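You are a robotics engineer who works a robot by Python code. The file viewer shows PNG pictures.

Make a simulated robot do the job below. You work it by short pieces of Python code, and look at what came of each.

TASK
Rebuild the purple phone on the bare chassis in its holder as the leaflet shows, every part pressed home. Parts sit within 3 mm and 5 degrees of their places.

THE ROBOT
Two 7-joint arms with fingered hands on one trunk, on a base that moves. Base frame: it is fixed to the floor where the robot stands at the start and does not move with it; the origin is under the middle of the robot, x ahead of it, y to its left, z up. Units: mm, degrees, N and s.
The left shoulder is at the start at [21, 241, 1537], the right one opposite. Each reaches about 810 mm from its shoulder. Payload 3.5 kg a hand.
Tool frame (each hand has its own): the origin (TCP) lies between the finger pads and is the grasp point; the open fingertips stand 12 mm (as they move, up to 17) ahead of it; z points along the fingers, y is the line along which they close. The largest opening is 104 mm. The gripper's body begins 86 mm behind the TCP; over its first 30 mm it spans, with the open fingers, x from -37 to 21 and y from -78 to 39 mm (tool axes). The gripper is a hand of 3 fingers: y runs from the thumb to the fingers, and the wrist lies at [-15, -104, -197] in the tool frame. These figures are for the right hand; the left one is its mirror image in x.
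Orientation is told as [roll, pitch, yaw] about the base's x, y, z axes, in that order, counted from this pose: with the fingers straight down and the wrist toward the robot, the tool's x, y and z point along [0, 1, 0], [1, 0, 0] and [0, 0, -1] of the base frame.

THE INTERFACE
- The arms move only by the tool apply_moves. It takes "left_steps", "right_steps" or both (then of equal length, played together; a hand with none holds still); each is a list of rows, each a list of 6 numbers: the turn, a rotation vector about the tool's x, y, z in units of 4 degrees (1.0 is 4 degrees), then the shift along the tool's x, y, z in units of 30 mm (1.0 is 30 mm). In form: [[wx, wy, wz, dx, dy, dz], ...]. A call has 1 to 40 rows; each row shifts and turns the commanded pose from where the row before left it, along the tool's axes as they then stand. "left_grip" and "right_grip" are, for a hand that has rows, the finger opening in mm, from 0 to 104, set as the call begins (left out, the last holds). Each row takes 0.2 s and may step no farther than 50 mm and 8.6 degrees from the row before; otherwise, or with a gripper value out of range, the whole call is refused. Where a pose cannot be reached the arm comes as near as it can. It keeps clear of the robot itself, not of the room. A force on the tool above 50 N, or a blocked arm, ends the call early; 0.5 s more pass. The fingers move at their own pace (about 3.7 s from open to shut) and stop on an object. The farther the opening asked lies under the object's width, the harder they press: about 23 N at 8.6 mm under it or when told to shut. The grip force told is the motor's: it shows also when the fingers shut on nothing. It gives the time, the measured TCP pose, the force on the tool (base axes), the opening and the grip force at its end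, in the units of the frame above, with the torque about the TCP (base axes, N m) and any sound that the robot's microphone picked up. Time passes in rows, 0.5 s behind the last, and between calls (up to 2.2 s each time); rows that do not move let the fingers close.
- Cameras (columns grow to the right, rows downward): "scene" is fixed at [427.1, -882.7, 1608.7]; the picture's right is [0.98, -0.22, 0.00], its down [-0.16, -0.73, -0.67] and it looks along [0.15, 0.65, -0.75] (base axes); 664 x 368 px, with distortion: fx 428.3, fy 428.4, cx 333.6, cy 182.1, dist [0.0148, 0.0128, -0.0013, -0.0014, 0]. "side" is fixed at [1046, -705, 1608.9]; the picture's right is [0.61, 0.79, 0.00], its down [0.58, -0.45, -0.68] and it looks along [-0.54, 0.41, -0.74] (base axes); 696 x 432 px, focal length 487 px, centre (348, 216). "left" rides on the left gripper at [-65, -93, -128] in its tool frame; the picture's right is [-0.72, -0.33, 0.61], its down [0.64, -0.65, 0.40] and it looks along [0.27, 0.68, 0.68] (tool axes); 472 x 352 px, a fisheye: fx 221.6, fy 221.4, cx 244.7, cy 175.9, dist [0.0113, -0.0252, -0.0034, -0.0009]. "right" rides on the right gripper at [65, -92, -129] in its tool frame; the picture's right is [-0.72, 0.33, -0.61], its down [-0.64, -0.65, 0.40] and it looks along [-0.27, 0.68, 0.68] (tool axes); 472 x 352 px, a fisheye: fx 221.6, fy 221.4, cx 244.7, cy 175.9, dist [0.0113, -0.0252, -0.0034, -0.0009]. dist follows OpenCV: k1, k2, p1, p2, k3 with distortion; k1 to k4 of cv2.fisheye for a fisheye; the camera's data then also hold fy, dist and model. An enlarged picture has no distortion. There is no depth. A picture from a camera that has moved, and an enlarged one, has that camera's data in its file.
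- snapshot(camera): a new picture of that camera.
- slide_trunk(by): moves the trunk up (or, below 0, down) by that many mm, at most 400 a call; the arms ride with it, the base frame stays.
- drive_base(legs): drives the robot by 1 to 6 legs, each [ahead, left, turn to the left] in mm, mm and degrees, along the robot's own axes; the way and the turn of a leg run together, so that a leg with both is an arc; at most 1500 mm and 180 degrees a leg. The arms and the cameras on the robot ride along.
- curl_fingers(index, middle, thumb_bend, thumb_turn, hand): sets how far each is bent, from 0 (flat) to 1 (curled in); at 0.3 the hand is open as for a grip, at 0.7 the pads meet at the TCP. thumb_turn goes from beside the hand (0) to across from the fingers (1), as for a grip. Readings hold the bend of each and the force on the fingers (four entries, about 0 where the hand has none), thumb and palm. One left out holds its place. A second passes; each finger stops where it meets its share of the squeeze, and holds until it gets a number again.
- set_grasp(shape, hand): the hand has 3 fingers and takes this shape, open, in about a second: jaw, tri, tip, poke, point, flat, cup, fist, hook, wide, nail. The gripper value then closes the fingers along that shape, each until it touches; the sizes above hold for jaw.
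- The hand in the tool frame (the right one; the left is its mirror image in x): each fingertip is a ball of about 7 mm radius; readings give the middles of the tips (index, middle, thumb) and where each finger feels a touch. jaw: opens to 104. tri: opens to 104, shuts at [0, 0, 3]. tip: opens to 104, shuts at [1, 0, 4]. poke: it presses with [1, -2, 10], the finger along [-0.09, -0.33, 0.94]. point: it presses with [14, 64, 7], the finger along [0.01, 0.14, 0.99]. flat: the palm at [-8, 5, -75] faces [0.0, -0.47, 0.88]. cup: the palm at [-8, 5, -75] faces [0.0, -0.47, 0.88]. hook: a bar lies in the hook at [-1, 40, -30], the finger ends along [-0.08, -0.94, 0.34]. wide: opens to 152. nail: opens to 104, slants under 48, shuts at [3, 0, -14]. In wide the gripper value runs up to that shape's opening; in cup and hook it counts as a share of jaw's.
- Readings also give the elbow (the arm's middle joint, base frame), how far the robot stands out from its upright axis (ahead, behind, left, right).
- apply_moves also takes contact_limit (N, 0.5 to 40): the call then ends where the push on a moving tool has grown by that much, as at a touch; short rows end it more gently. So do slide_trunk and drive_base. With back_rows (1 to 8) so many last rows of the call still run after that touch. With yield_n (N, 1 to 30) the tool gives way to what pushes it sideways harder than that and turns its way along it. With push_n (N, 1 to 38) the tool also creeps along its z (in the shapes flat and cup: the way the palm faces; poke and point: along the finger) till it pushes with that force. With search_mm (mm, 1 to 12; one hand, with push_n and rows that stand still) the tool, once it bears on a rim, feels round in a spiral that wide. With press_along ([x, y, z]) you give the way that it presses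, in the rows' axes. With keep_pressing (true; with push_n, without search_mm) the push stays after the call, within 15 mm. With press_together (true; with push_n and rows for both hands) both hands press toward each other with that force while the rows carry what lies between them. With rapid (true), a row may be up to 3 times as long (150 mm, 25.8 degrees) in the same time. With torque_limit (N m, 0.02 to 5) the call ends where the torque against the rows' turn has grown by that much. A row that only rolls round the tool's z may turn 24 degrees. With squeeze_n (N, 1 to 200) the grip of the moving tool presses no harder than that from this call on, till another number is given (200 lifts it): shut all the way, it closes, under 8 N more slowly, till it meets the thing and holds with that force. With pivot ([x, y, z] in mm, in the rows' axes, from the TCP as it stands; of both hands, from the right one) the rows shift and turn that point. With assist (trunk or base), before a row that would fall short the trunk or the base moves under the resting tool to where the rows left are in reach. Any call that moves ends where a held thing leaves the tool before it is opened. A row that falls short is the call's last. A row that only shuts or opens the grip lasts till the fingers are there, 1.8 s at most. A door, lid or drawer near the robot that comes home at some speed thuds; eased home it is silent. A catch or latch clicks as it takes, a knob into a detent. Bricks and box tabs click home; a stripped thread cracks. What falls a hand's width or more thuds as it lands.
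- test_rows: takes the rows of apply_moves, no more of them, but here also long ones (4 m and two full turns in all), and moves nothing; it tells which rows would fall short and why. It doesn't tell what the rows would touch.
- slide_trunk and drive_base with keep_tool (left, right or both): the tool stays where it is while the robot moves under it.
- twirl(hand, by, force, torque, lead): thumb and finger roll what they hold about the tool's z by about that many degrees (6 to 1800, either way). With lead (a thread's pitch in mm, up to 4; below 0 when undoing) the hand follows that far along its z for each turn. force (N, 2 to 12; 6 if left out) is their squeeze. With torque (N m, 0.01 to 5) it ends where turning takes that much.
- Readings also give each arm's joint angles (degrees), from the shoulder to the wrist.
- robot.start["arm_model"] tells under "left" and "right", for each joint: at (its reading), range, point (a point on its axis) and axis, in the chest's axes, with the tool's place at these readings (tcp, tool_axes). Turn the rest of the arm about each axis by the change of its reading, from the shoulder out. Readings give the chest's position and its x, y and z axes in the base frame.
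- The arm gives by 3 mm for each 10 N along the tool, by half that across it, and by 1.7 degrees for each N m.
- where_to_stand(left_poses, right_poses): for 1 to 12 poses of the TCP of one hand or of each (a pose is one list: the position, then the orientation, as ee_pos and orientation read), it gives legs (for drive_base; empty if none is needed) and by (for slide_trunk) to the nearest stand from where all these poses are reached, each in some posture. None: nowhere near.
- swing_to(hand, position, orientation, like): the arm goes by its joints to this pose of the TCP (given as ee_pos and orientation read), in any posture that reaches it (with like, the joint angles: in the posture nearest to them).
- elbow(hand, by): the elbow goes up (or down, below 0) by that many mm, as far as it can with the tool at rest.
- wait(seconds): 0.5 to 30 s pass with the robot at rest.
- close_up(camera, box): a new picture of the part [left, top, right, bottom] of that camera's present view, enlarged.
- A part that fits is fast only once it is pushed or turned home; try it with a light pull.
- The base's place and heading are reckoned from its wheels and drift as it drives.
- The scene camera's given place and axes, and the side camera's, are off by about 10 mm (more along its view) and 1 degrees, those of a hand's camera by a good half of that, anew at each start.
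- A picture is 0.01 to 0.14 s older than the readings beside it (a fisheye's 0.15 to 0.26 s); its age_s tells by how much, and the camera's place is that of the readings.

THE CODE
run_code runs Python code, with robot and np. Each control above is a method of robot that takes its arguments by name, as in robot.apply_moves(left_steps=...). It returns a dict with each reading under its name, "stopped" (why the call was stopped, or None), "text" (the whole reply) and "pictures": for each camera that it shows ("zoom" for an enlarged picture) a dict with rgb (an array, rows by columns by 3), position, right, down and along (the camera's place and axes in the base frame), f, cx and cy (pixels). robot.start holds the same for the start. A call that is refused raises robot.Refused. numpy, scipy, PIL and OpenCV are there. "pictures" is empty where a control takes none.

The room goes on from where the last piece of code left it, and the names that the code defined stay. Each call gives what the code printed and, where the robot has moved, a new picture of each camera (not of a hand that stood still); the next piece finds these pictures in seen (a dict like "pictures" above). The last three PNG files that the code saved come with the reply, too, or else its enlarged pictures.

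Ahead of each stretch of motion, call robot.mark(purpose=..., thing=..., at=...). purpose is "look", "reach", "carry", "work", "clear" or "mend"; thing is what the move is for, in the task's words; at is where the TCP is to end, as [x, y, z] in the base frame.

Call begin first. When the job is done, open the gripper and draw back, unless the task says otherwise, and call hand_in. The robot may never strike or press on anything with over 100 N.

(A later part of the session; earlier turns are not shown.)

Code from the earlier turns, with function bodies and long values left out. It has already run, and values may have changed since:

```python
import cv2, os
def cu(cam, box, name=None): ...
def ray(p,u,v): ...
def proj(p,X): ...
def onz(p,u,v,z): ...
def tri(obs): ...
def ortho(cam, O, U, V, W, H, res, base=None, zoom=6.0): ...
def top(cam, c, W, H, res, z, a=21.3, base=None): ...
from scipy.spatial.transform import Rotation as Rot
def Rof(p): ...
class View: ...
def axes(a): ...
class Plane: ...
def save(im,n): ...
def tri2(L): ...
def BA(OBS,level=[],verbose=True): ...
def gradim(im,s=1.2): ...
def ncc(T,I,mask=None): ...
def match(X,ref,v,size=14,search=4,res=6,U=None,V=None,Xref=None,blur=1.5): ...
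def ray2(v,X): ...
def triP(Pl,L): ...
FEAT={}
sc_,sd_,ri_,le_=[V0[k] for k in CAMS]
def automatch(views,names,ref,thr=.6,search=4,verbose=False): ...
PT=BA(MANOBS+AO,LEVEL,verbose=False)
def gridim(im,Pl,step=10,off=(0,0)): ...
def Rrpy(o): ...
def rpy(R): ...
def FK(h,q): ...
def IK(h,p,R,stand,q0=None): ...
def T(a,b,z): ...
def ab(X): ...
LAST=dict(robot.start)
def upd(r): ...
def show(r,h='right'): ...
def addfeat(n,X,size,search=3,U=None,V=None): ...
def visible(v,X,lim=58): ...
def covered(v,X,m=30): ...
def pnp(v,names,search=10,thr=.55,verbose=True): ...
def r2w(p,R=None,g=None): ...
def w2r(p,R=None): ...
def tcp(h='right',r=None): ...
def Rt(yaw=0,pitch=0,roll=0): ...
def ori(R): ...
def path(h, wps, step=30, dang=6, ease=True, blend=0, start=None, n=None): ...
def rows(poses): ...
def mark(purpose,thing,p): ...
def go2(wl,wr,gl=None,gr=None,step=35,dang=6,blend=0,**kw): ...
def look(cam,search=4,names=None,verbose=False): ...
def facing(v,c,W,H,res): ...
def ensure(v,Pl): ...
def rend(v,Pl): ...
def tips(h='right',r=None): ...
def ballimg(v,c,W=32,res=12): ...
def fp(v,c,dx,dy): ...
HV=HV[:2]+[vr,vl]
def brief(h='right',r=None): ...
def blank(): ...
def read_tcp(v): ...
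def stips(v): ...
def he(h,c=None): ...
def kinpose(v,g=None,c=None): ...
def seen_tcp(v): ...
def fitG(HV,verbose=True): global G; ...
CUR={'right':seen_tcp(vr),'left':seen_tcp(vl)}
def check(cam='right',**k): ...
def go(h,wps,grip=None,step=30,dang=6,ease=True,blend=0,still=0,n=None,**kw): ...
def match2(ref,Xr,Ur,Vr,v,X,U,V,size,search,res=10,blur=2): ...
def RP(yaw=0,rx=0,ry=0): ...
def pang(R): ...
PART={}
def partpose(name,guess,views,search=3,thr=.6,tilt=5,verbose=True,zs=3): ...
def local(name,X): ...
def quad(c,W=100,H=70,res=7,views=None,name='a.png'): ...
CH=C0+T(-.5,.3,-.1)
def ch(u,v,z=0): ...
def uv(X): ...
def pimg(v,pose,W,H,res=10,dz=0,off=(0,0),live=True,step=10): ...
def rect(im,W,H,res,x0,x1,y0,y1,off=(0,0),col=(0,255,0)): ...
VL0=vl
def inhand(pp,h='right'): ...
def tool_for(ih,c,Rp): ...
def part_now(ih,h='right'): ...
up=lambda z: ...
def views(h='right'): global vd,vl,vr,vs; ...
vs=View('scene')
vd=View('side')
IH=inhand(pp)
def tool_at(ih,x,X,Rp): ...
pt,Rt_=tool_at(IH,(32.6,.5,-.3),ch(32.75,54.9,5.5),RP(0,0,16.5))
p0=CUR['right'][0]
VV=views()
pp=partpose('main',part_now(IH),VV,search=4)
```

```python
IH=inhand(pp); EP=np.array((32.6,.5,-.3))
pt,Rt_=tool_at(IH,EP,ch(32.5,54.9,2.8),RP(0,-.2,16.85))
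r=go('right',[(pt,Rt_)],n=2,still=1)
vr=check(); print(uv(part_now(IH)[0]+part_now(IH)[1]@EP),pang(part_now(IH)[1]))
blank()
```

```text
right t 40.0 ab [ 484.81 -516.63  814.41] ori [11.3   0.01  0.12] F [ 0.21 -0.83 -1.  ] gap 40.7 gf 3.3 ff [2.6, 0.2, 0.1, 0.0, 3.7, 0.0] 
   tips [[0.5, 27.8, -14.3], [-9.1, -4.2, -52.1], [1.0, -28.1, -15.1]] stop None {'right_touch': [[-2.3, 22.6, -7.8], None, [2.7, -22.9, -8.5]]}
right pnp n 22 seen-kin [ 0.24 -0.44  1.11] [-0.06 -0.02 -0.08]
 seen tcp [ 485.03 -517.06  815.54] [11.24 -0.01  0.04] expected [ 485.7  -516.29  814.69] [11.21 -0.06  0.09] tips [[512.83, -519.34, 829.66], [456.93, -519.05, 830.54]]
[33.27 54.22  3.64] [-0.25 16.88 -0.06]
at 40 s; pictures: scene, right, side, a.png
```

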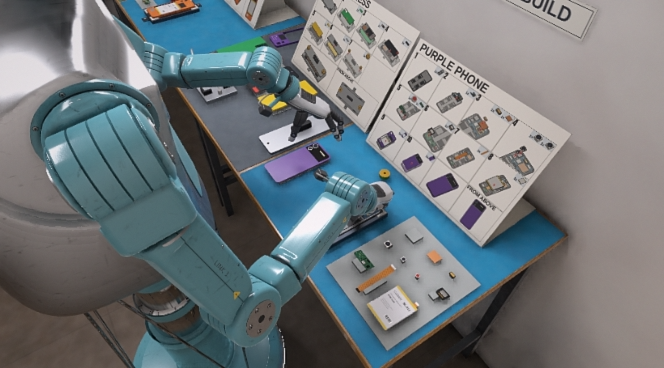

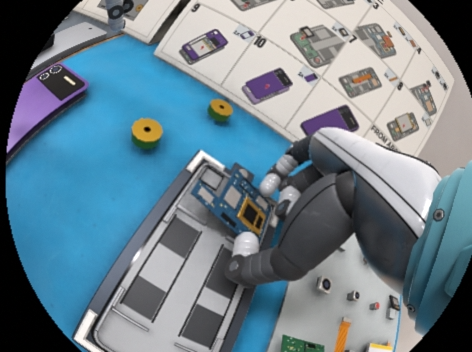

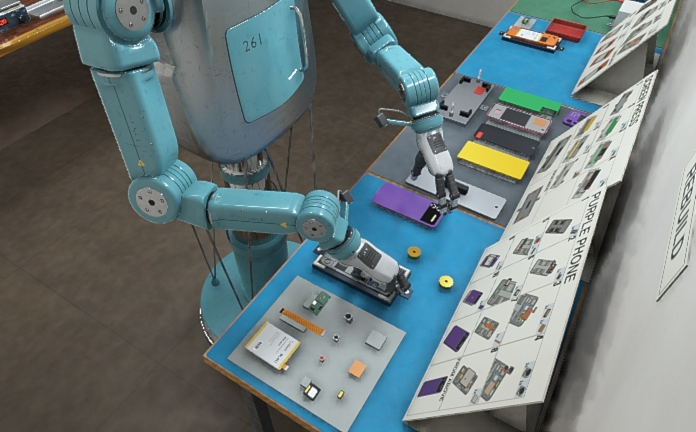

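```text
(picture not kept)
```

```python
VV=views()
pp=partpose('main',part_now(IH),VV[:2],search=2); print(uv(pp[0]+pp[1]@EP))
quad(pp[0],views=VV[:2])
```

```text
right pnp n 22 seen-kin [ 0.24 -0.44  1.11] [-0.06 -0.02 -0.08]
 seen tcp [ 485.03 -517.06  815.53] [11.24 -0.01  0.04] expected [ 485.03 -517.06  815.54] [11.24 -0.01  0.04] tips [[512.83, -519.34, 829.66], [456.93, -519.05, 830.53]]
left pnp n 25 seen-kin [-0.63 -1.66 -1.09] [0.09 0.03 0.01]
main at [ 484.56 -500.76  828.74] angles [-0.04 17.    0.05] [(0, 'ri', 0.99, 0.06), (0, 'le', 0.94, 0.1), (1, 'ri', 0.93, 0.05), (1, 'le', 0.7, 0.11), (2, 'ri', 0.99, 0.05), (2, 'le', 0.88, 0.1), (3, 'ri', 0.98, 0.06), (3, 'le', 0.88, 0.08), (5, 'ri', 0.96, 0.04), (5, 'le', 0.69, 0.1), (6, 'ri', 0.87, 0.07), (7, 'ri', 0.84, 0.15), (8, 'ri', 0.83, 0.07)]
[33.33 54.48  3.38]
at 40 s; pictures: a.png
```

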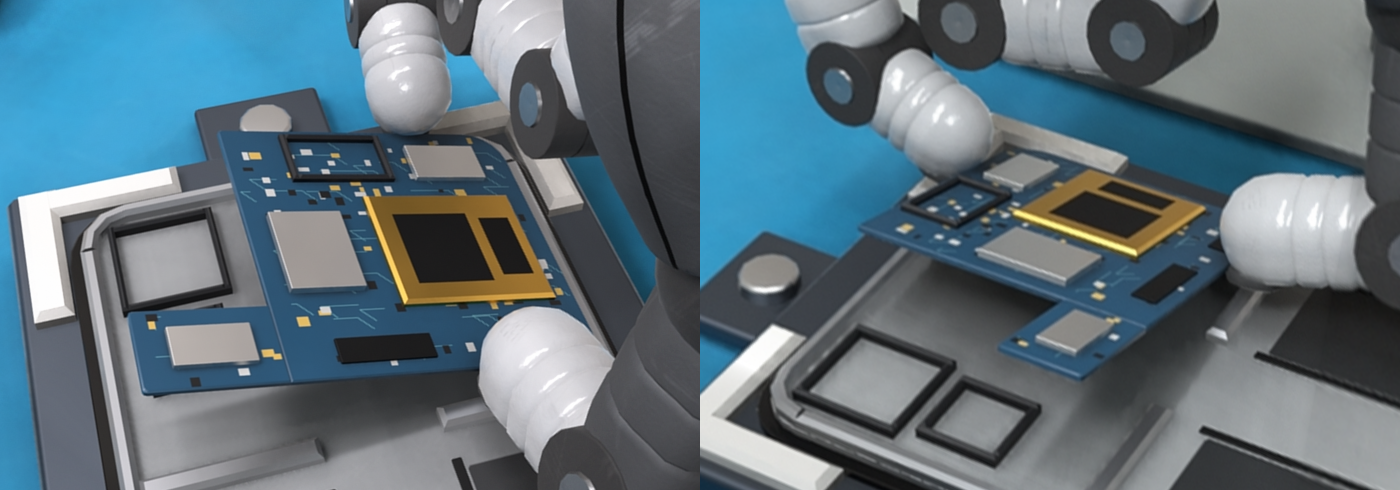

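```python
IH=inhand(pp)
r=go('right',[(CUR['right'][0]+T(.65,1.0,-1.2),None),(CUR['right'][0]+T(.65,1.0,-3.0),None)],n=3,still=2)
VV=views()
pp=partpose('main',part_now(IH),VV[:2],search=2); print(uv(pp[0]+pp[1]@EP))
quad(pp[0],views=VV[:2])
```

```text
right t 41.3 ab [ 487.62 -515.13  812.11] ori [11.3  -0.09  0.02] F [-0.6   0.12  2.4 ] gap 40.5 gf 3.3 ff [3.1, 0.1, 0.0, 0.0, 10.6, 0.0] 
   tips [[0.5, 27.8, -14.3], [-9.1, -4.2, -52.1], [2.4, -28.0, -15.4]] stop None {'left_mean force': [0.21, 0.2, -0.21], 'right_mean force': [-0.7, -0.01, 2.47], 'right_touch': [[-2.7, 22.6, -8.2], None, [3.8, -23.3, -8.9]]}
right pnp n 22 seen-kin [-1.08 -0.14 -0.35] [-0.04 -0.07  0.06]
 seen tcp [ 486.59 -515.3   811.75] [11.26 -0.16  0.08] expected [ 485.68 -516.06  812.53] [11.24 -0.01  0.04] tips [[514.35, -517.56, 825.95], [458.55, -515.99, 827.24]]
left pnp n 25 seen-kin [-0.74 -1.53 -0.79] [0.09 0.09 0.01]
main at [ 485.79 -498.71  824.73] angles [ 0.19 14.56  0.02] [(0, 'ri', 0.99, 0.04), (0, 'le', 0.94, 0.08), (1, 'ri', 0.95, 0.03), (1, 'le', 0.73, 0.1), (2, 'ri', 0.99, 0.06), (2, 'le', 0.89, 0.06), (3, 'ri', 0.98, 0.05), (3, 'le', 0.91, 0.06), (5, 'ri', 0.98, 0.02), (5, 'le', 0.7, 0.06), (6, 'ri', 0.88, 0.05), (7, 'ri', 0.83, 0.12), (8, 'ri', 0.84, 0.07)]
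[31.67 55.7   0.7 ]
at 41 s; pictures: scene, side, a.png
```

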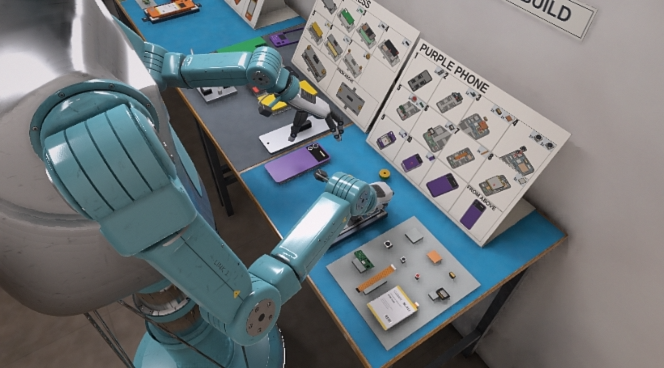

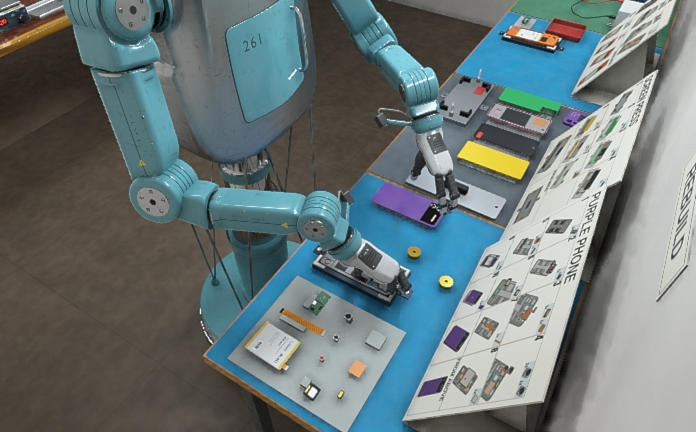

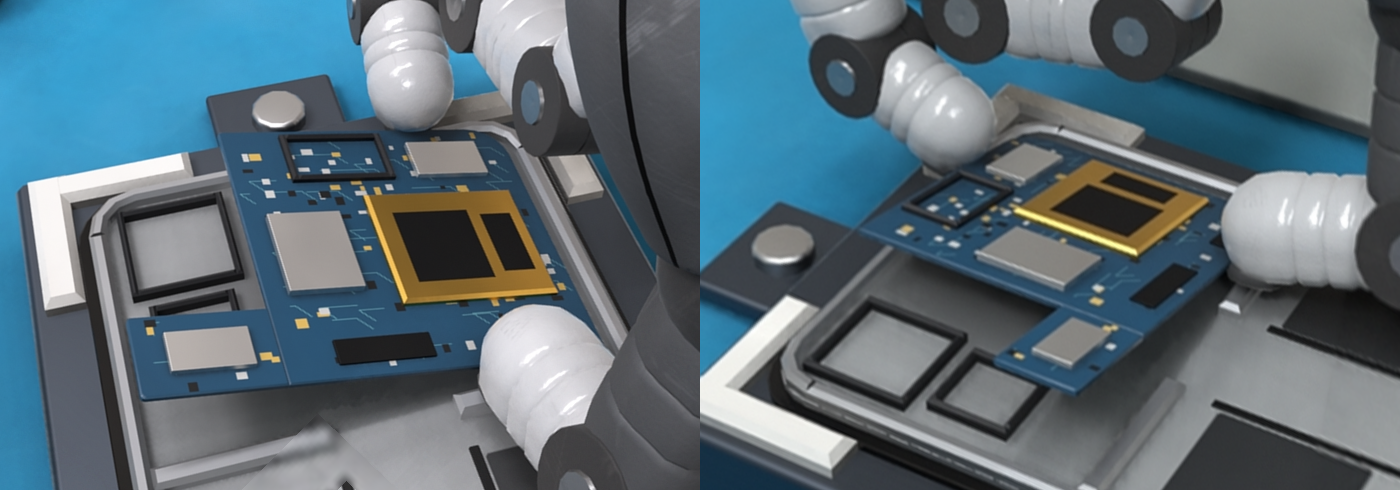

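```python
IH=inhand(pp)
r=go('right',[(CUR['right'][0]+T(-.75,-1.2,.2),None)],n=2,still=2)
VV=views()
pp=partpose('main',part_now(IH),VV[:2],search=2,verbose=False); print(uv(pp[0]+pp[1]@EP),pang(pp[1]))
blank()
```

```text
right t 42.2 ab [ 485.17 -515.38  811.71] ori [11.3  -0.09  0.12] F [0.19 1.32 2.5 ] gap 40.6 gf 3.1 ff [3.3, 0.0, 0.0, 0.0, 10.8, 0.1] 
   tips [[0.5, 27.8, -14.3], [-9.1, -4.2, -52.1], [0.8, -27.5, -14.7]] stop None {'left_mean force': [-0.13, -0.05, 0.25], 'right_mean force': [-0.39, 0.69, 2.57], 'right_touch': [[-2.0, 23.3, -8.1], None, [3.9, -22.8, -8.8]]}
right pnp n 22 seen-kin [ 0.77 -0.37 -0.01] [-0.09 -0.   -0.08]
 seen tcp [ 485.91 -515.76  811.73] [11.21 -0.1   0.05] expected [ 485.84 -516.5   811.95] [11.26 -0.16  0.08] tips [[513.69, -518.03, 825.9], [458.39, -517.85, 826.26]]
left pnp n 25 seen-kin [-0.63 -1.57 -0.93] [0.08 0.06 0.01]
[32.05 55.13  0.81] [-0.04 14.44  0.03]
at 42 s; pictures: scene, side, a.png
```

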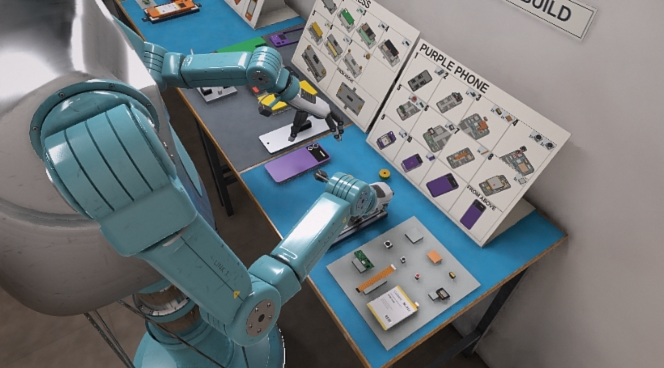

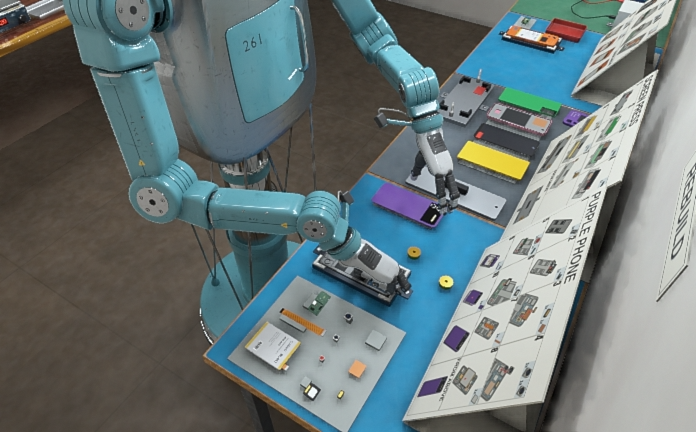

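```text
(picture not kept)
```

```python
r=go('right',[(CUR['right'][0]+T(0,-.4,0),None)],n=1,grip=48,still=2)
VV=views()
pp=partpose('main',(ch(.25,54.4,.6),RP(0)),VV[:2],search=4); print(uv(pp[0]),pang(pp[1]))
quad(pp[0],views=VV[:2])
```

```text
right t 43.8 ab [ 485.61 -517.04  812.11] ori [11.3   0.11  0.02] F [0.12 0.6  6.2 ] gap 48.0 gf 0.0 ff [0.0, 0.1, 0.1, 0.0, 5.7, 0.0] 
   tips [[1.7, 30.4, -14.2], [-9.1, -4.2, -52.1], [0.7, -30.9, -13.7]] stop None {'left_mean force': [-0.27, 0.01, 0.14], 'right_mean force': [0.5, 0.24, 4.22], 'right_touch': [None, None, [-1.9, -26.1, -6.1]]}
right pnp n 23 seen-kin [ 0.94 -0.37  0.45] [-0.07 -0.04 -0.02]
 seen tcp [ 486.56 -517.43  812.57] [11.23  0.07  0.  ] expected [ 485.91 -516.16  811.73] [11.21 -0.1   0.05] tips [[516.97, -518.52, 826.8], [455.67, -519.41, 826.18]]
left pnp n 25 seen-kin [-0.41 -1.67 -1.26] [ 0.06  0.02 -0.01]
main at [ 484.57 -498.89  817.83] angles [-0.06  0.28  0.31] [(0, 'ri', 0.99, 0.06), (0, 'le', 0.96, 0.06), (1, 'ri', 0.95, 0.04), (1, 'le', 0.84, 0.07), (2, 'ri', 0.99, 0.08), (2, 'le', 0.93, 0.04), (3, 'ri', 0.99, 0.07), (3, 'le', 0.96, 0.07), (4, 'le', 0.65, 0.09), (5, 'ri', 0.95, 0.17), (5, 'le', 0.72, 0.02), (6, 'ri', 0.87, 0.07), (6, 'le', 0.72, 0.2), (7, 'ri', 0.77, 0.03), (8, 'ri', 0.96, 0.13), (8, 'le', 0.67, 0.67)]
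[ 0.37 53.97  2.29] [-0.06  0.28  0.31]
at 44 s; pictures: scene, right, side, a.png
```

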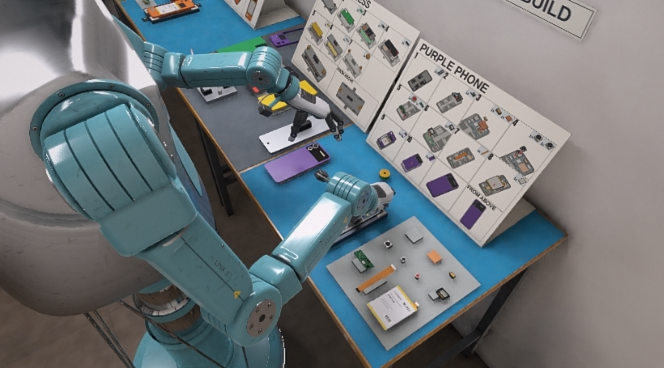

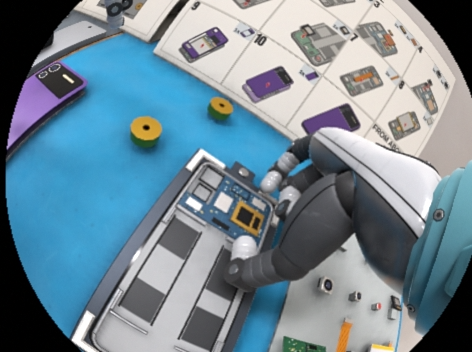

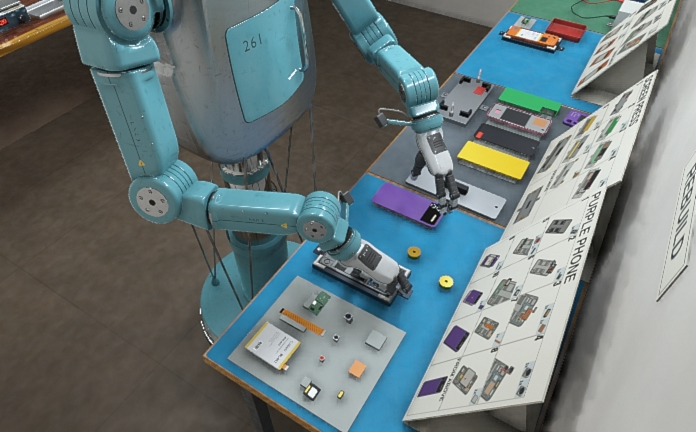

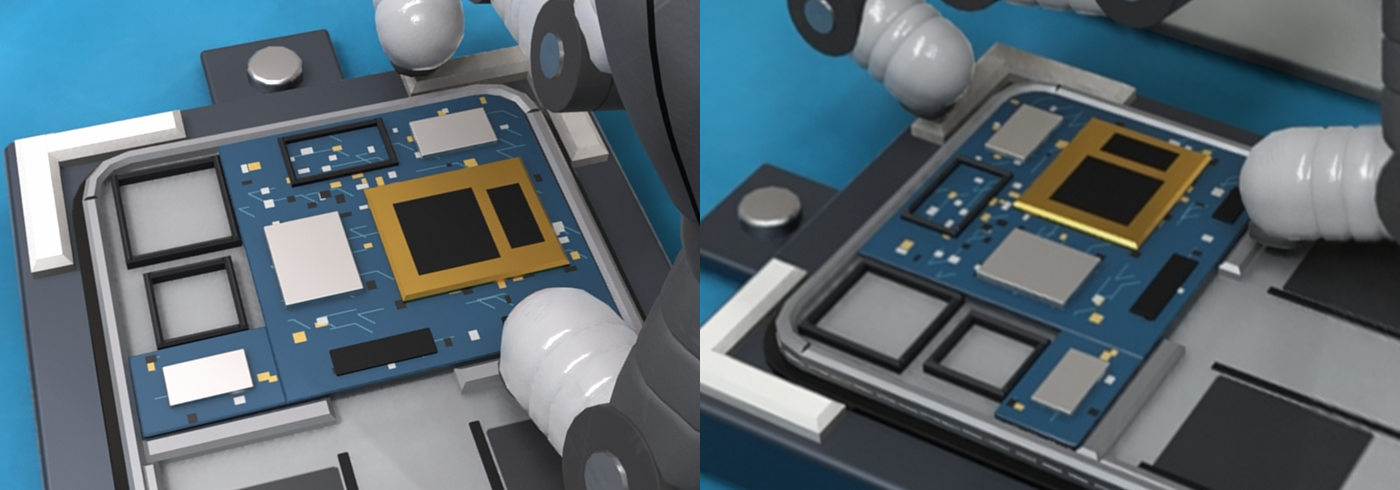

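```python
NZ=5.6  # the nails' backs lie this far above the TCP
pt=ch(2,52,2.3-NZ+2.5)
mark('work','main board',pt-up(4))
p0=CUR['right'][0]
r=go('right',[(p0+up(7),None),(pt+up(4),Rt(0)),(pt,Rt(0))],n=6,grip=17,blend=3,squeeze_n=200)
r=go('right',[],still=5,push_n=12)
print([l for l in r['text'].split('\n') if not l.startswith(('left','right','chest'))])
blank()
```

```text
right t 45.5 ab [ 483.68 -500.07  812.81] ori [-0.   -0.19  0.22] F [-0.61 -0.73 -0.5 ] gap 16.6 gf 0.0 ff [0.1, 0.0, 0.0, 0.1, 0.1, 0.0] 
   tips [[3.4, 14.1, -14.4], [-8.8, -3.9, -48.3], [2.1, -15.7, -14.6]] stop None {}
right t 46.7 ab [ 484.59 -498.81  810.71] ori [ 0.2  -0.69  0.22] F [-0.44 -1.12 11.6 ] gap 17.7 gf 0.1 ff [3.7, 0.0, 0.1, 0.0, 1.1, 0.0] 
   tips [[2.8, 15.6, -15.3], [-9.2, -3.8, -47.6], [2.1, -15.7, -14.6]] stop None {'left_mean force': [0.05, 0.08, 0.22], 'right_mean force': [-0.5, -1.47, 8.89], 'right_touch': [[5.4, 13.8, -8.5], None, [1.8, -16.1, -8.3]], 'heard': 'snap'}
['time_s: 46.7', 'trunk travel left (down, up): [-401.0, 353.0]', 'robot x, y, heading: [150.1, -344.0, 20.8]', 'stands out: [537.0, 240.0, 402.0, 361.0]', 'heard: snap']
at 47 s; pictures: scene, right, side, a.png
```

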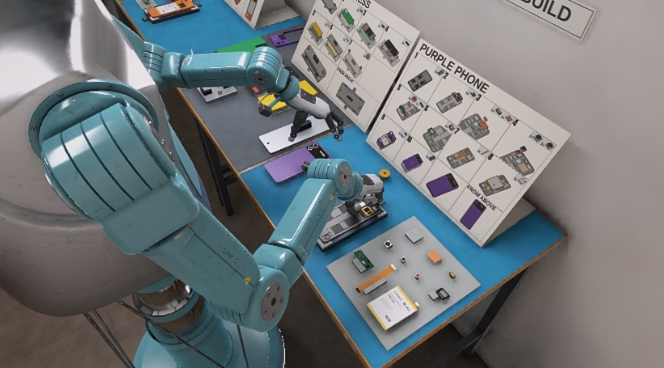

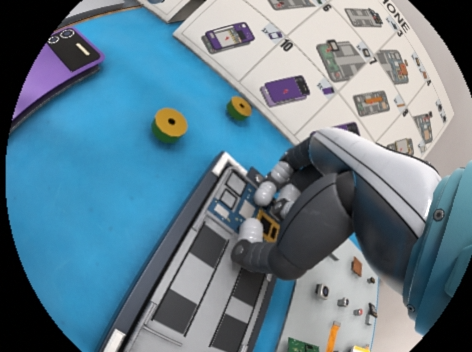

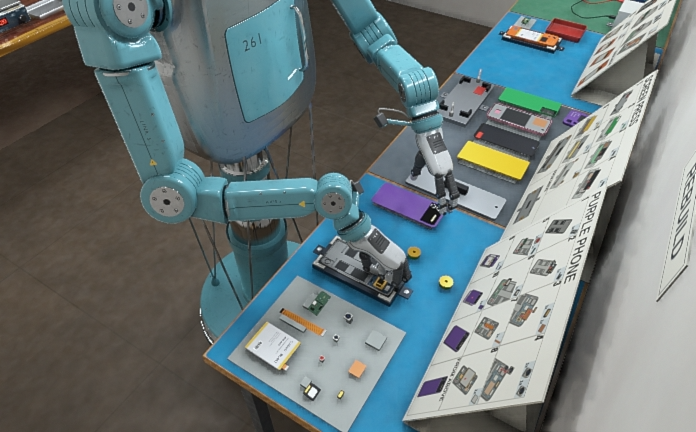

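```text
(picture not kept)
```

```python
VV=views()
pp=partpose('main',(ch(.25,54.4,1.2),RP(0)),VV[:2],search=3); print(uv(pp[0]),pang(pp[1]))
quad(pp[0],views=VV[:2])
```

```text
right pnp n 19 seen-kin [-0.76 -1.41 -0.47] [ 0.07 -0.02 -0.11]
 seen tcp [ 483.78 -500.16  810.2 ] [ 0.26 -0.71  0.11] expected [ 482.61 -500.51  810.71] [ 0.  0. -0.] tips [[499.18, -497.4, 825.7], [467.9, -498.16, 824.61]]
left pnp n 25 seen-kin [ 0.84 -0.84 -0.03] [0.   0.12 0.02]
main at [ 485.42 -499.04  816.53] angles [-0.04 -0.41 -0.04] [(0, 'ri', 0.85, 0.13), (0, 'le', 0.96, 0.12), (2, 'ri', 0.99, 0.09), (2, 'le', 0.93, 0.14), (5, 'ri', 0.97, 0.08), (5, 'le', 0.71, 0.15), (6, 'ri', 0.73, 0.15), (6, 'le', 0.7, 0.22), (7, 'ri', 0.6, 0.07)]
[ 0.52 54.82  0.99] [-0.04 -0.41 -0.04]
at 47 s; pictures: a.png
```

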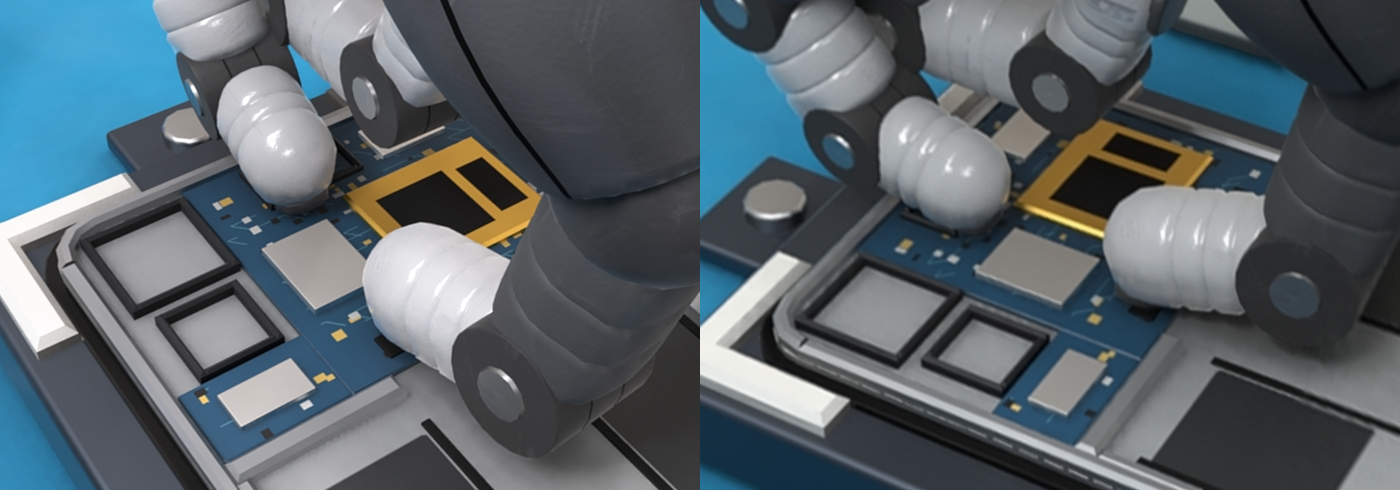

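```python
HV.pop()
MAIN=(ch(.3,54.6,.85),RP(0))
X,s=addfeat('tmp',T(532.5,-686,811.2),30); FEAT.pop('tmp'); print(ab(X),s)
G0={'ear':PT['ear'],'cb':PT['cb'],'cs':PT['cs'],'mot':PT['mot']}
rowsI=[]
for v in (sc_,sd_,HV[0]):
    rowsI.append(np.hstack([pimg(v,(c,RP(0)),24,24,res=14,live=False,step=5) for c in G0.values()]+[pimg(v,(X,RP(0)),33.6,33.6,res=10,live=False,step=5)]))
save(np.vstack(rowsI),'a.png'); SHX=X
```

```text
[ 533.69 -685.18  809.13] 0.28873125
at 47 s; pictures: a.png
```

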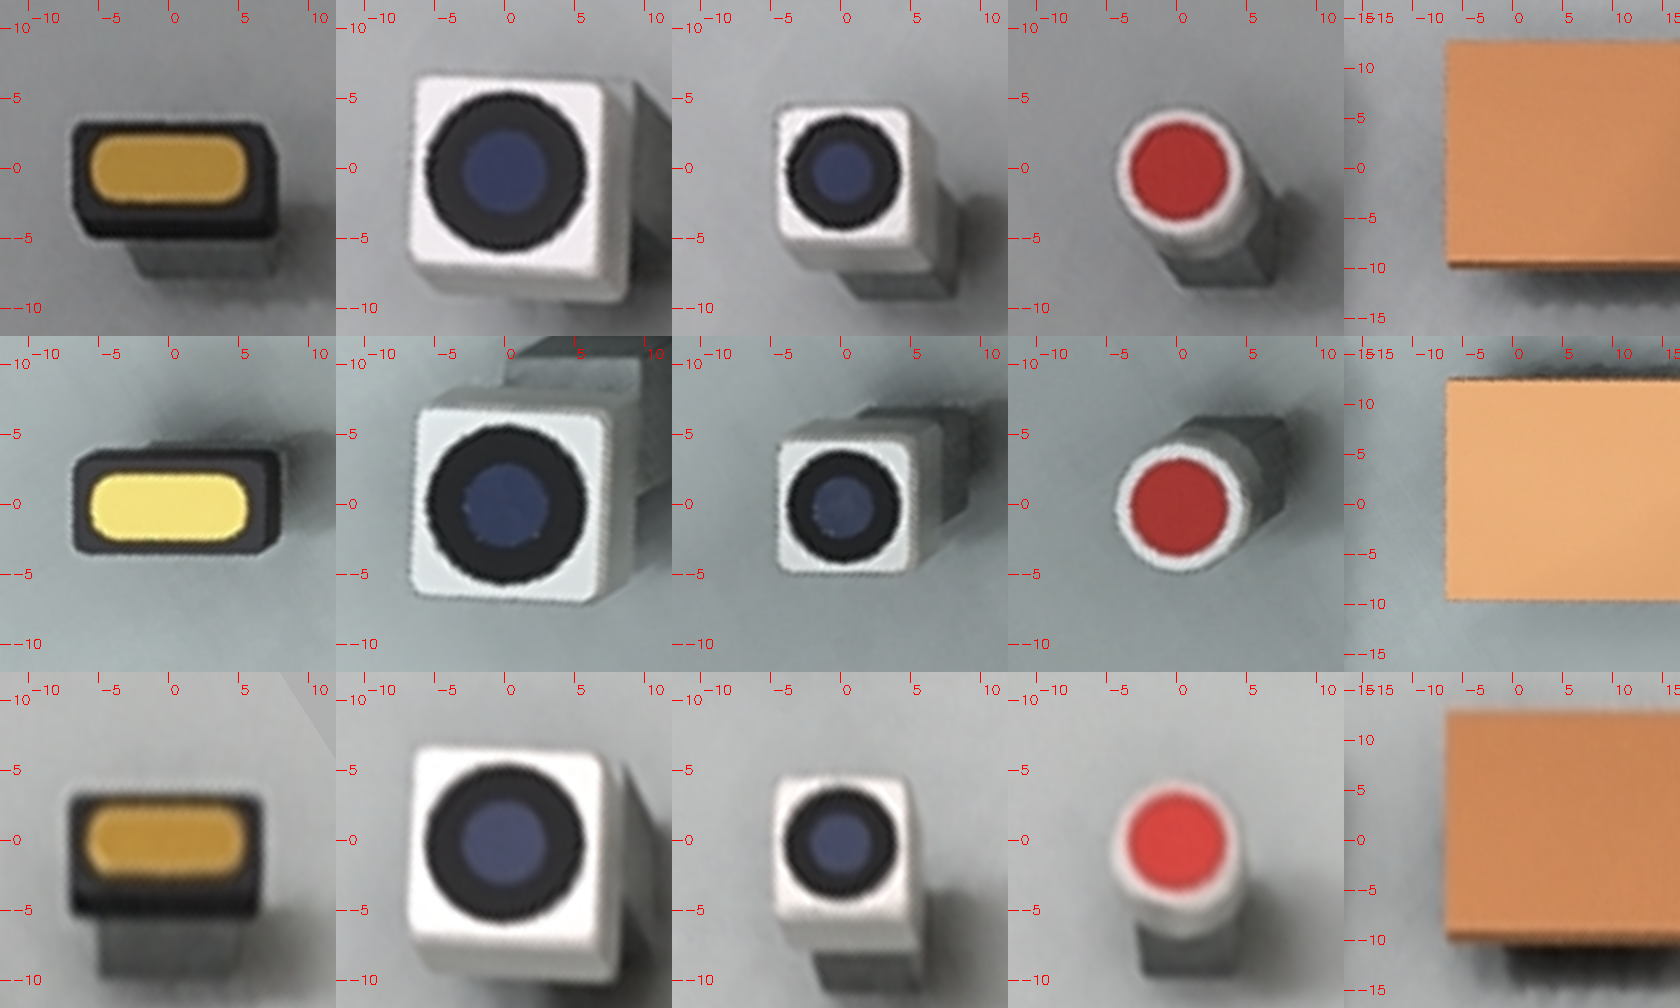

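```python
from scipy.optimize import minimize
PART['ear']={'pose':(PT['ear']+T(-.1,0,.1),RP(-.2)),'size':(12.6,6.0),'dim':(13.4,6.8,2.3)}
PART['cb']={'pose':(PT['cb']+T(-.15,-.1,0),RP(-2.3)),'size':(12.4,12.4),'dim':(13.5,13.5,4.3)}
PART['cs']={'pose':(PT['cs']+T(-.2,-.2,0),RP(-.8)),'size':(8.6,8.6),'dim':(9.3,9.3,4.2)}
PART['mot']={'pose':(PT['mot']+T(-.2,-.2,0),RP(0)),'size':(8,8),'round':4.0,'dim':(9,9,2.8)}
FEAT.pop('mot',None)
def smallpose(name,guess,views,search=3,free=(1,1,1),verbose=True,res=12):
    Pp=PART[name]; c0,R0=Pp['pose']; c,R=guess; w,h=Pp['size']
    def patch(v,c,R,pad=0):
        return gradim(Plane(c,w+2+2*pad,h+2+2*pad,res,U=R[:,0],V=-R[:,1]).img(v),2.2)[res:-res,res:-res]
    Tm=patch(sc_,c0,R0)+patch(sd_,c0,R0); m=np.ones(Tm.shape[:2],np.float32)
    if 'round' in Pp:
        yy,xx=np.indices(m.shape); m=(np.hypot(xx-m.shape[1]/2+.5,yy-m.shape[0]/2+.5)<Pp['round']*res).astype(np.float32)
    L=[];good=[]
    for v in views:
        if not visible(v,c,62): continue
        if not covered(v,c,70): v.add(c[None])
        dx,dy,s=ncc(Tm,patch(v,c,R,search),m)
        if verbose: print(' ',v.cam,round(float(s),2),end='')
        if s>.45: L.append(ray2(v,c+R[:,0]*dx/res-R[:,1]*dy/res)); good.append(v)
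    if len(L)>=2: c=tri2(L)
    elif L: o,d,_=L[0]; c=o+d*((c-o)@R[:,2])/(d@R[:,2])
    Tn=Tm*m[...,None]; Tn/=np.linalg.norm(Tn); fr=np.array(free,float)
    def pose(z): return c+z[3:],R@Rot.from_rotvec(np.radians(z[:3]*fr*8)).as_matrix()
    def f(z):
        s=0
        for v in good:
            I=patch(v,*pose(z))*m[...,None]; s+=(I*Tn).sum()/np.linalg.norm(I)
        return -s+.002*(z[:3]**2).sum()+.002*(z[3:]**2).sum()
    if good:
        o=minimize(f,np.zeros(6),method='Nelder-Mead',options=dict(initial_simplex=np.vstack([np.zeros(6),np.eye(6)*.25]),xatol=.01,fatol=1e-4,maxfev=500)); c,R=pose(o.x)
        if verbose: print(' ->',name,'ab',ab(c),'uv',uv(c),'angles',pang(R),'score',round(-o.fun/len(good),2))
    return c,R
def wire(name,pose,views,W=40,H=32,res=18,fn='a.png',extra=[]):
    c,R=pose; d=np.array(PART[name]['dim']); ims=[]
    for v in views:
        Pl=facing(v,c,W,H,res); im=np.ascontiguousarray(rend(v,Pl))
        for (cc,RR),col in [(pose,(0,255,0))]+[(e,(255,0,0)) for e in extra]:
            for z in(0,-d[2]):
                q=Pl.px(np.array([cc+RR@np.array([sx*d[0]/2,sy*d[1]/2,z]) for sx,sy in((-1,-1),(1,-1),(1,1),(-1,1))]),v)
                cv2.polylines(im,[np.round((q-.5)*16).astype(np.int32)],True,col,1,cv2.LINE_AA,4)
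        ims.append(im)
    save(np.vstack([np.hstack(ims[:2]),np.hstack(ims[2:])]) if len(ims)==4 else np.hstack(ims),fn)
NO=np.array([2.6,-.5,0])
Rg=Rt(0); tg=PART['ear']['pose'][0]-Rg@NO; tg[2]=803.5
mark('reach','earpiece',tg)
p0=CUR['right'][0]
r=go('right',[(p0+up(18),None),(tg+T(-3,15,24),Rg),(tg+up(7),Rg)],step=32,blend=12,still=2)
blank()
```

```text
right t 50.2 ab [ 537.59 -749.45  804.21] ori [-0.3   0.61  0.32] F [-0.67  0.48 -0.7 ] gap 17.9 gf 0.0 ff [0.0, 0.0, 0.1, 0.0, 0.0, 0.0] 
   tips [[2.7, 15.1, -12.9], [-9.2, -3.8, -47.6], [2.1, -15.7, -14.6]] stop None {'left_mean force': [0.24, 0.27, 0.16], 'right_mean force': [-0.14, -0.13, 0.31]}
at 50 s; pictures: scene, right, side, a.png
```

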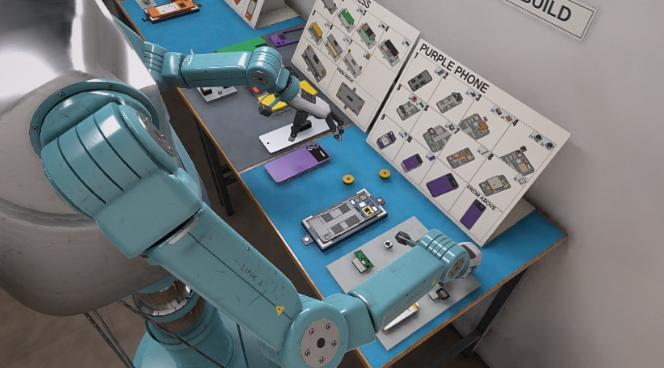

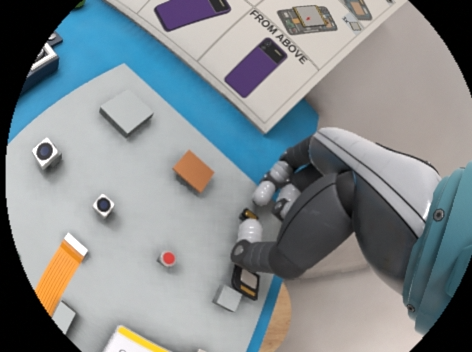

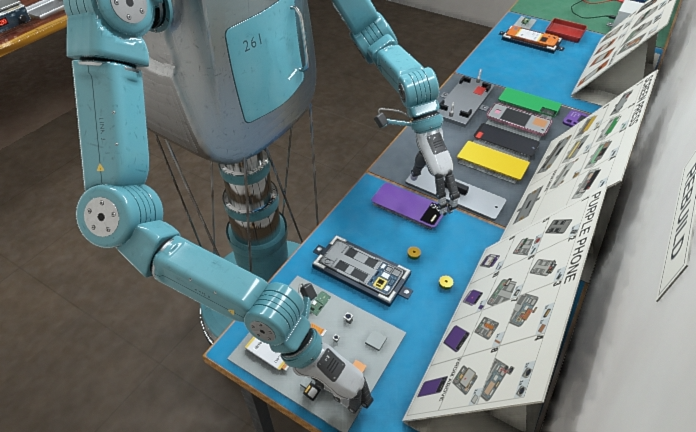

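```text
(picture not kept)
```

```python
for n,X,s in [('rz1',T(549.5,-609.5,810),8),('rz2',T(520,-640,810),8)]: pass
FEAT['mTR']=(PT['mTR'],None,None,10)
VV=views()
pe=smallpose('ear',PART['ear']['pose'],VV)
wire('ear',pe,VV,W=56,H=42,res=13)
MAIN=partpose('main',MAIN,VV[1:],search=2,verbose=False); print(uv(MAIN[0]),pang(MAIN[1]))
save(np.hstack([pimg(v,(ch(0,54.9,.85),RP(0)),80,56) for v in (vs,vd)]),'b.png')
```

```text
right pnp n 6 seen-kin [-1.46  0.7   0.69] [ 0.11 -0.16 -0.13]
 seen tcp [ 536.1  -748.68  804.8 ] [-0.2   0.45  0.19] expected [ 535.58 -749.28  810.5 ] [ 0.  0. -0.] tips [[551.3, -745.88, 817.57], [520.51, -746.58, 819.52]]
left pnp n 25 seen-kin [ 0.93 -1.18 -0.12] [ 0.08  0.02 -0.01]
  right 0.54  scene 0.18  side 0.18 -> ear ab [ 534.88 -746.24  812.31] uv [247.73 104.28  -3.24] angles [ 0.25 -1.28 -0.72] score 0.55
[ 0.86 54.81  1.09] [-0.04  0.02 -0.3 ]
at 50 s; pictures: a.png, b.png
```

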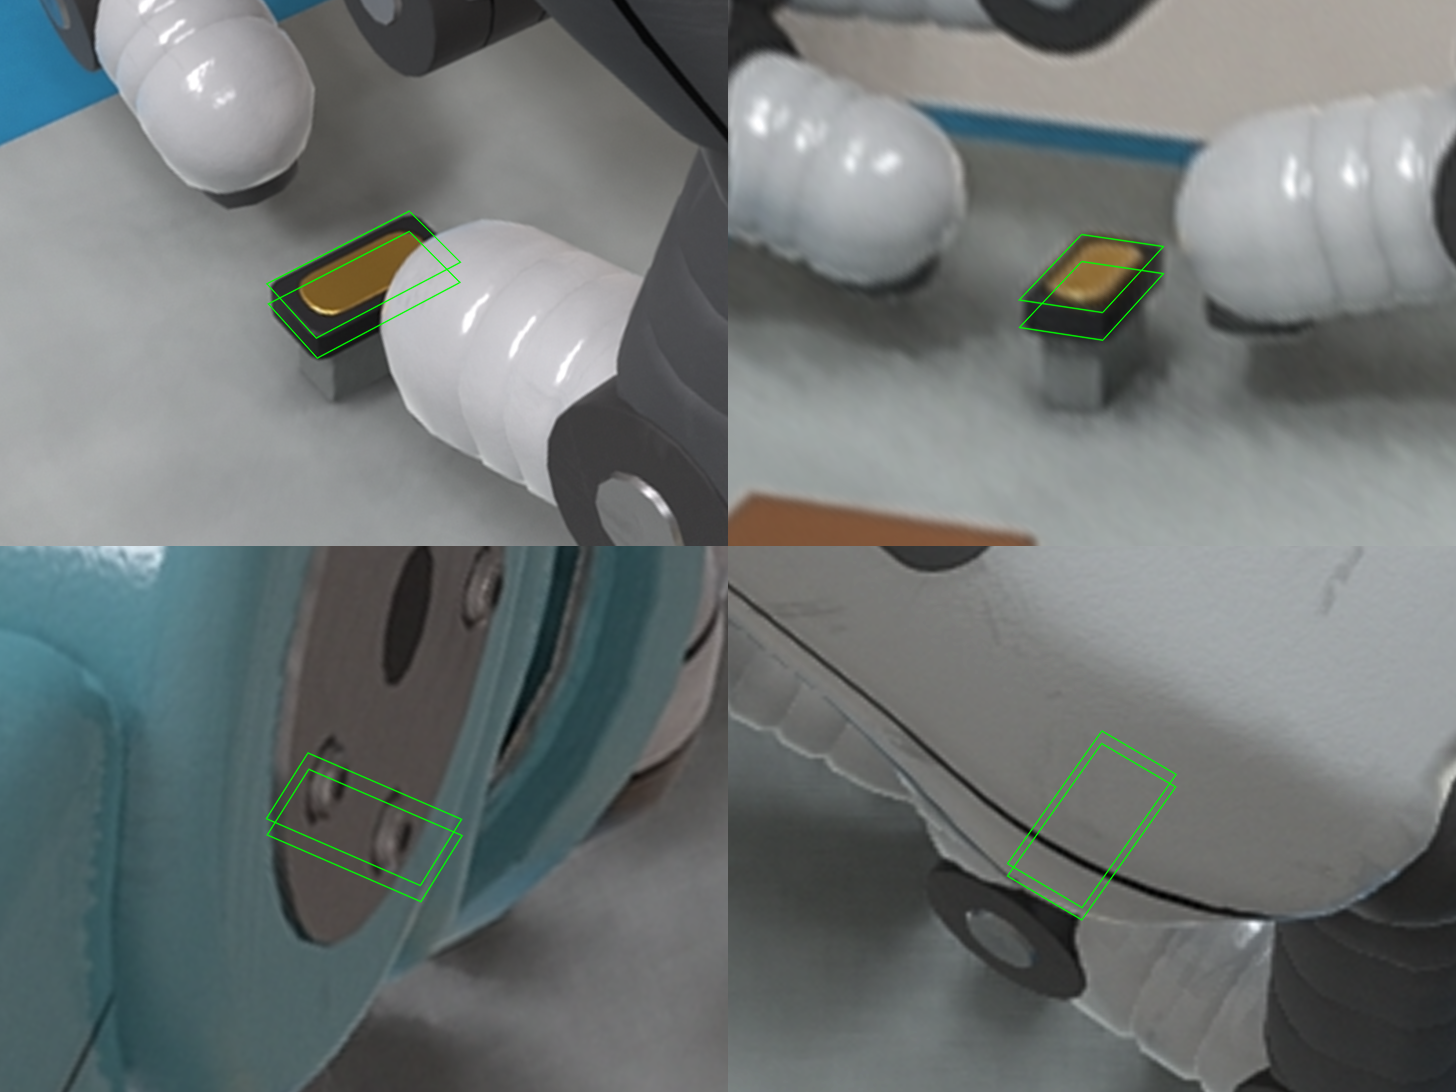

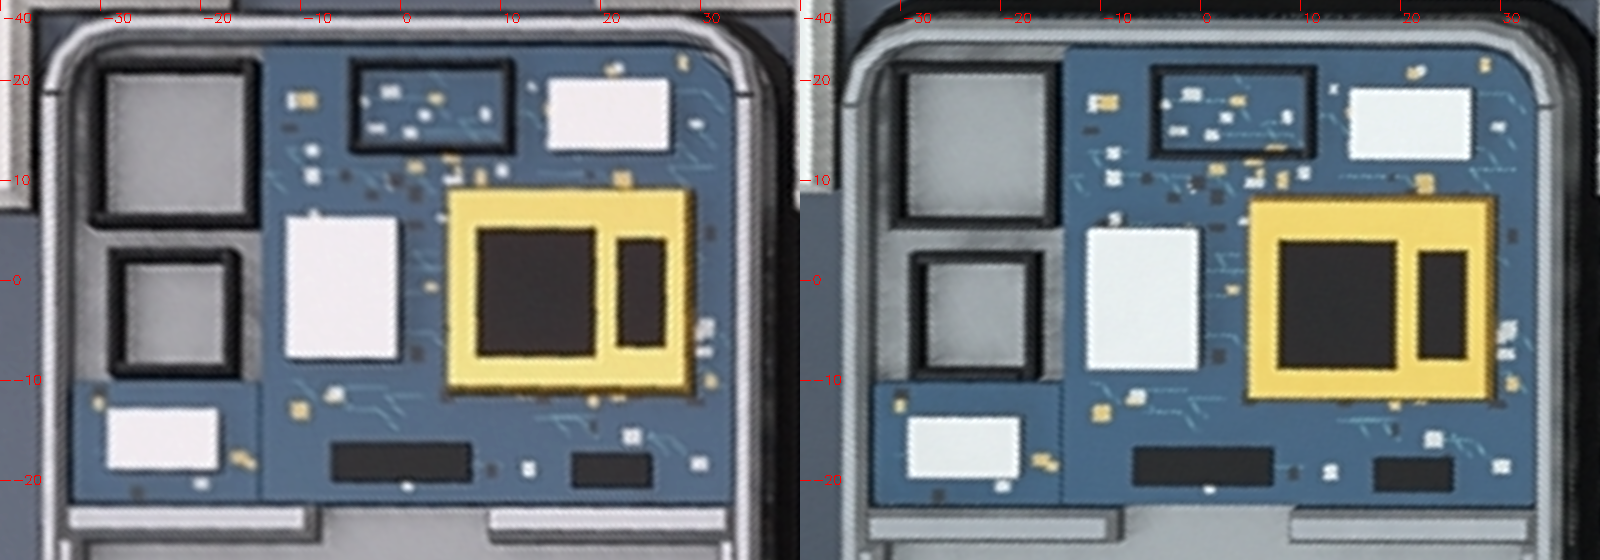

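```python
HV.pop()
PART['ch']={'pose':(CH.copy(),RP(0)),'ref':{'left':VL0}}
PART['ch']['pts']=[(local('ch',FEAT[n][0]),FEAT[n][3]) for n in('pL','pR','ring','pk1','pk2')]+[(np.array(x),s) for x,s in [((-20,22,0),(26,8)),((20,22,0),(26,8)),((-20,-47,0),(26,8)),((20,-47,0),(26,8))]]
for n in('pL','pR','ring','pk1','pk2'): FEAT.pop(n)
def fixedviews(): return [View('scene'),View('side')]
CHP=partpose('ch',PART['ch']['pose'],[vs,vd],search=2,tilt=.02,zs=.03); print(uv(CHP[0]))
MAIN=partpose('main',MAIN,[vs,vd],search=2,verbose=False,tilt=.1)
MREL=(CHP[1].T@(MAIN[0]-CHP[0]),CHP[1].T@MAIN[1]); print(MREL[0],np.degrees(Rot.from_matrix(MREL[1]).as_rotvec()))
def cp(u,v,z=0): return CHP[0]+CHP[1]@np.array([u,v,z],float)
# more fixed marks for the hand cameras
for n,k in(('f_cb','cb'),('f_cs','cs'),('f_mot','mot')): FEAT[n]=(PART[k]['pose'][0],None,None,PART[k]['size'][0]-1)
print(LAST['right_force'],LAST['right_joint angles'])
r=go('right',[(CUR['right'][0]+T(-1.1,-.3,-.2),Rt(0))],n=1,grip=0,still=5,squeeze_n=3)
blank()
```

```text
ch at [ 431.04 -498.95  815.56] angles [-0.01 -0.   -0.01] [(0, 'sc', 0.98, 0.07), (0, 'si', 0.99, 0.05), (1, 'sc', 0.99, 0.12), (1, 'si', 0.99, 0.06), (2, 'sc', 0.98, 0.12), (2, 'si', 0.97, 0.04), (3, 'sc', 0.97, 0.05), (3, 'si', 0.97, 0.03), (4, 'sc', 0.97, 0.05), (4, 'si', 0.93, 0.09), (5, 'sc', 0.99, 0.03), (5, 'si', 0.98, 0.05), (6, 'sc', 0.99, 0.12), (6, 'si', 0.99, 0.06), (7, 'sc', 0.99, 0.13), (7, 'si', 0.99, 0.03), (8, 'sc', 0.99, 0.11), (8, 'si', 0.99, 0.04)]
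[0.44 0.44 0.02]
[ 0.52 54.36  1.25] [-0.04  0.03 -0.31]
[-0.8, 0.2, -0.7] [21.9, 35.6, -23.3, 71.2, 34.4, -43.6, 9.1]
right t 51.7 ab [ 534.3  -748.53  804.81] ori [-0.1   0.21  0.02] F [-0.11  0.26  0.  ] gap 1.8 gf 2.7 ff [3.0, 0.1, 0.0, 0.1, 3.0, 0.0] 
   tips [[3.9, 5.1, -13.0], [-8.9, -4.2, -50.6], [3.3, -11.8, -15.2]] stop None {'left_mean force': [0.18, -0.04, 0.09], 'right_mean force': [-0.01, 0.12, 0.24], 'right_touch': [[0.1, 0.4, -8.2], None, [0.2, -7.1, -7.7]]}
at 52 s; pictures: scene, right, side, a.png
```

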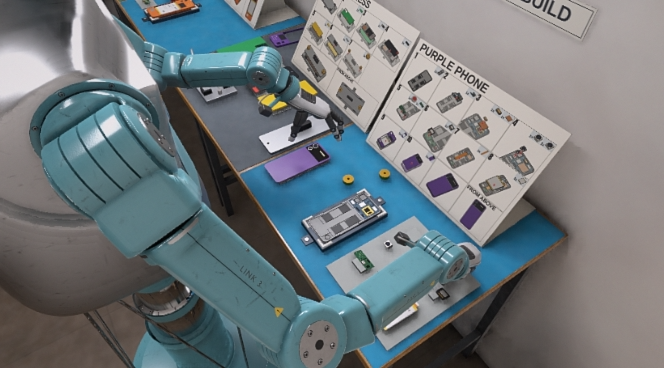

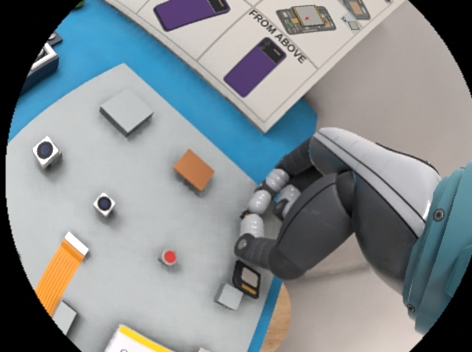

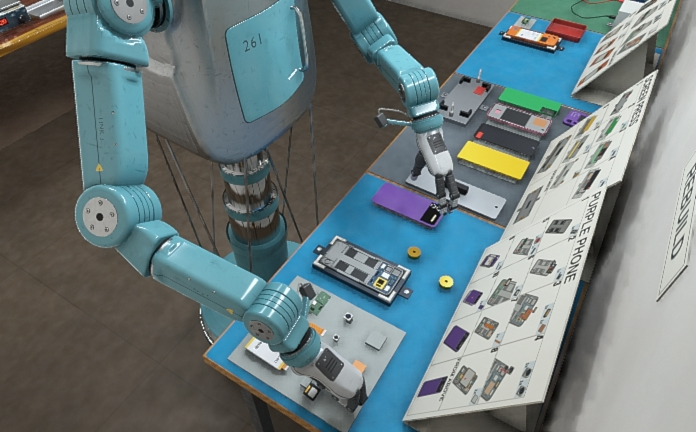

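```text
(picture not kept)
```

```python
VV=views()
pe=smallpose('ear',PART['ear']['pose'],VV[:2])
wire('ear',PART['ear']['pose'],VV[:2],W=40,H=32,res=18)
```

```text
right pnp n 9 seen-kin [ 0.88 -0.77 -0.06] [-0.06 -0.03 -0.03]
 seen tcp [ 535.17 -749.31  804.77] [-0.16  0.17 -0.  ] expected [ 535.   -748.98  804.6 ] [ 0.  0. -0.] tips [[540.31, -745.38, 817.74], [523.42, -745.97, 819.99]]
left pnp n 24 seen-kin [ 1.13 -1.25  0.04] [0.08 0.09 0.01]
  right 0.21
at 52 s; pictures: a.png
```

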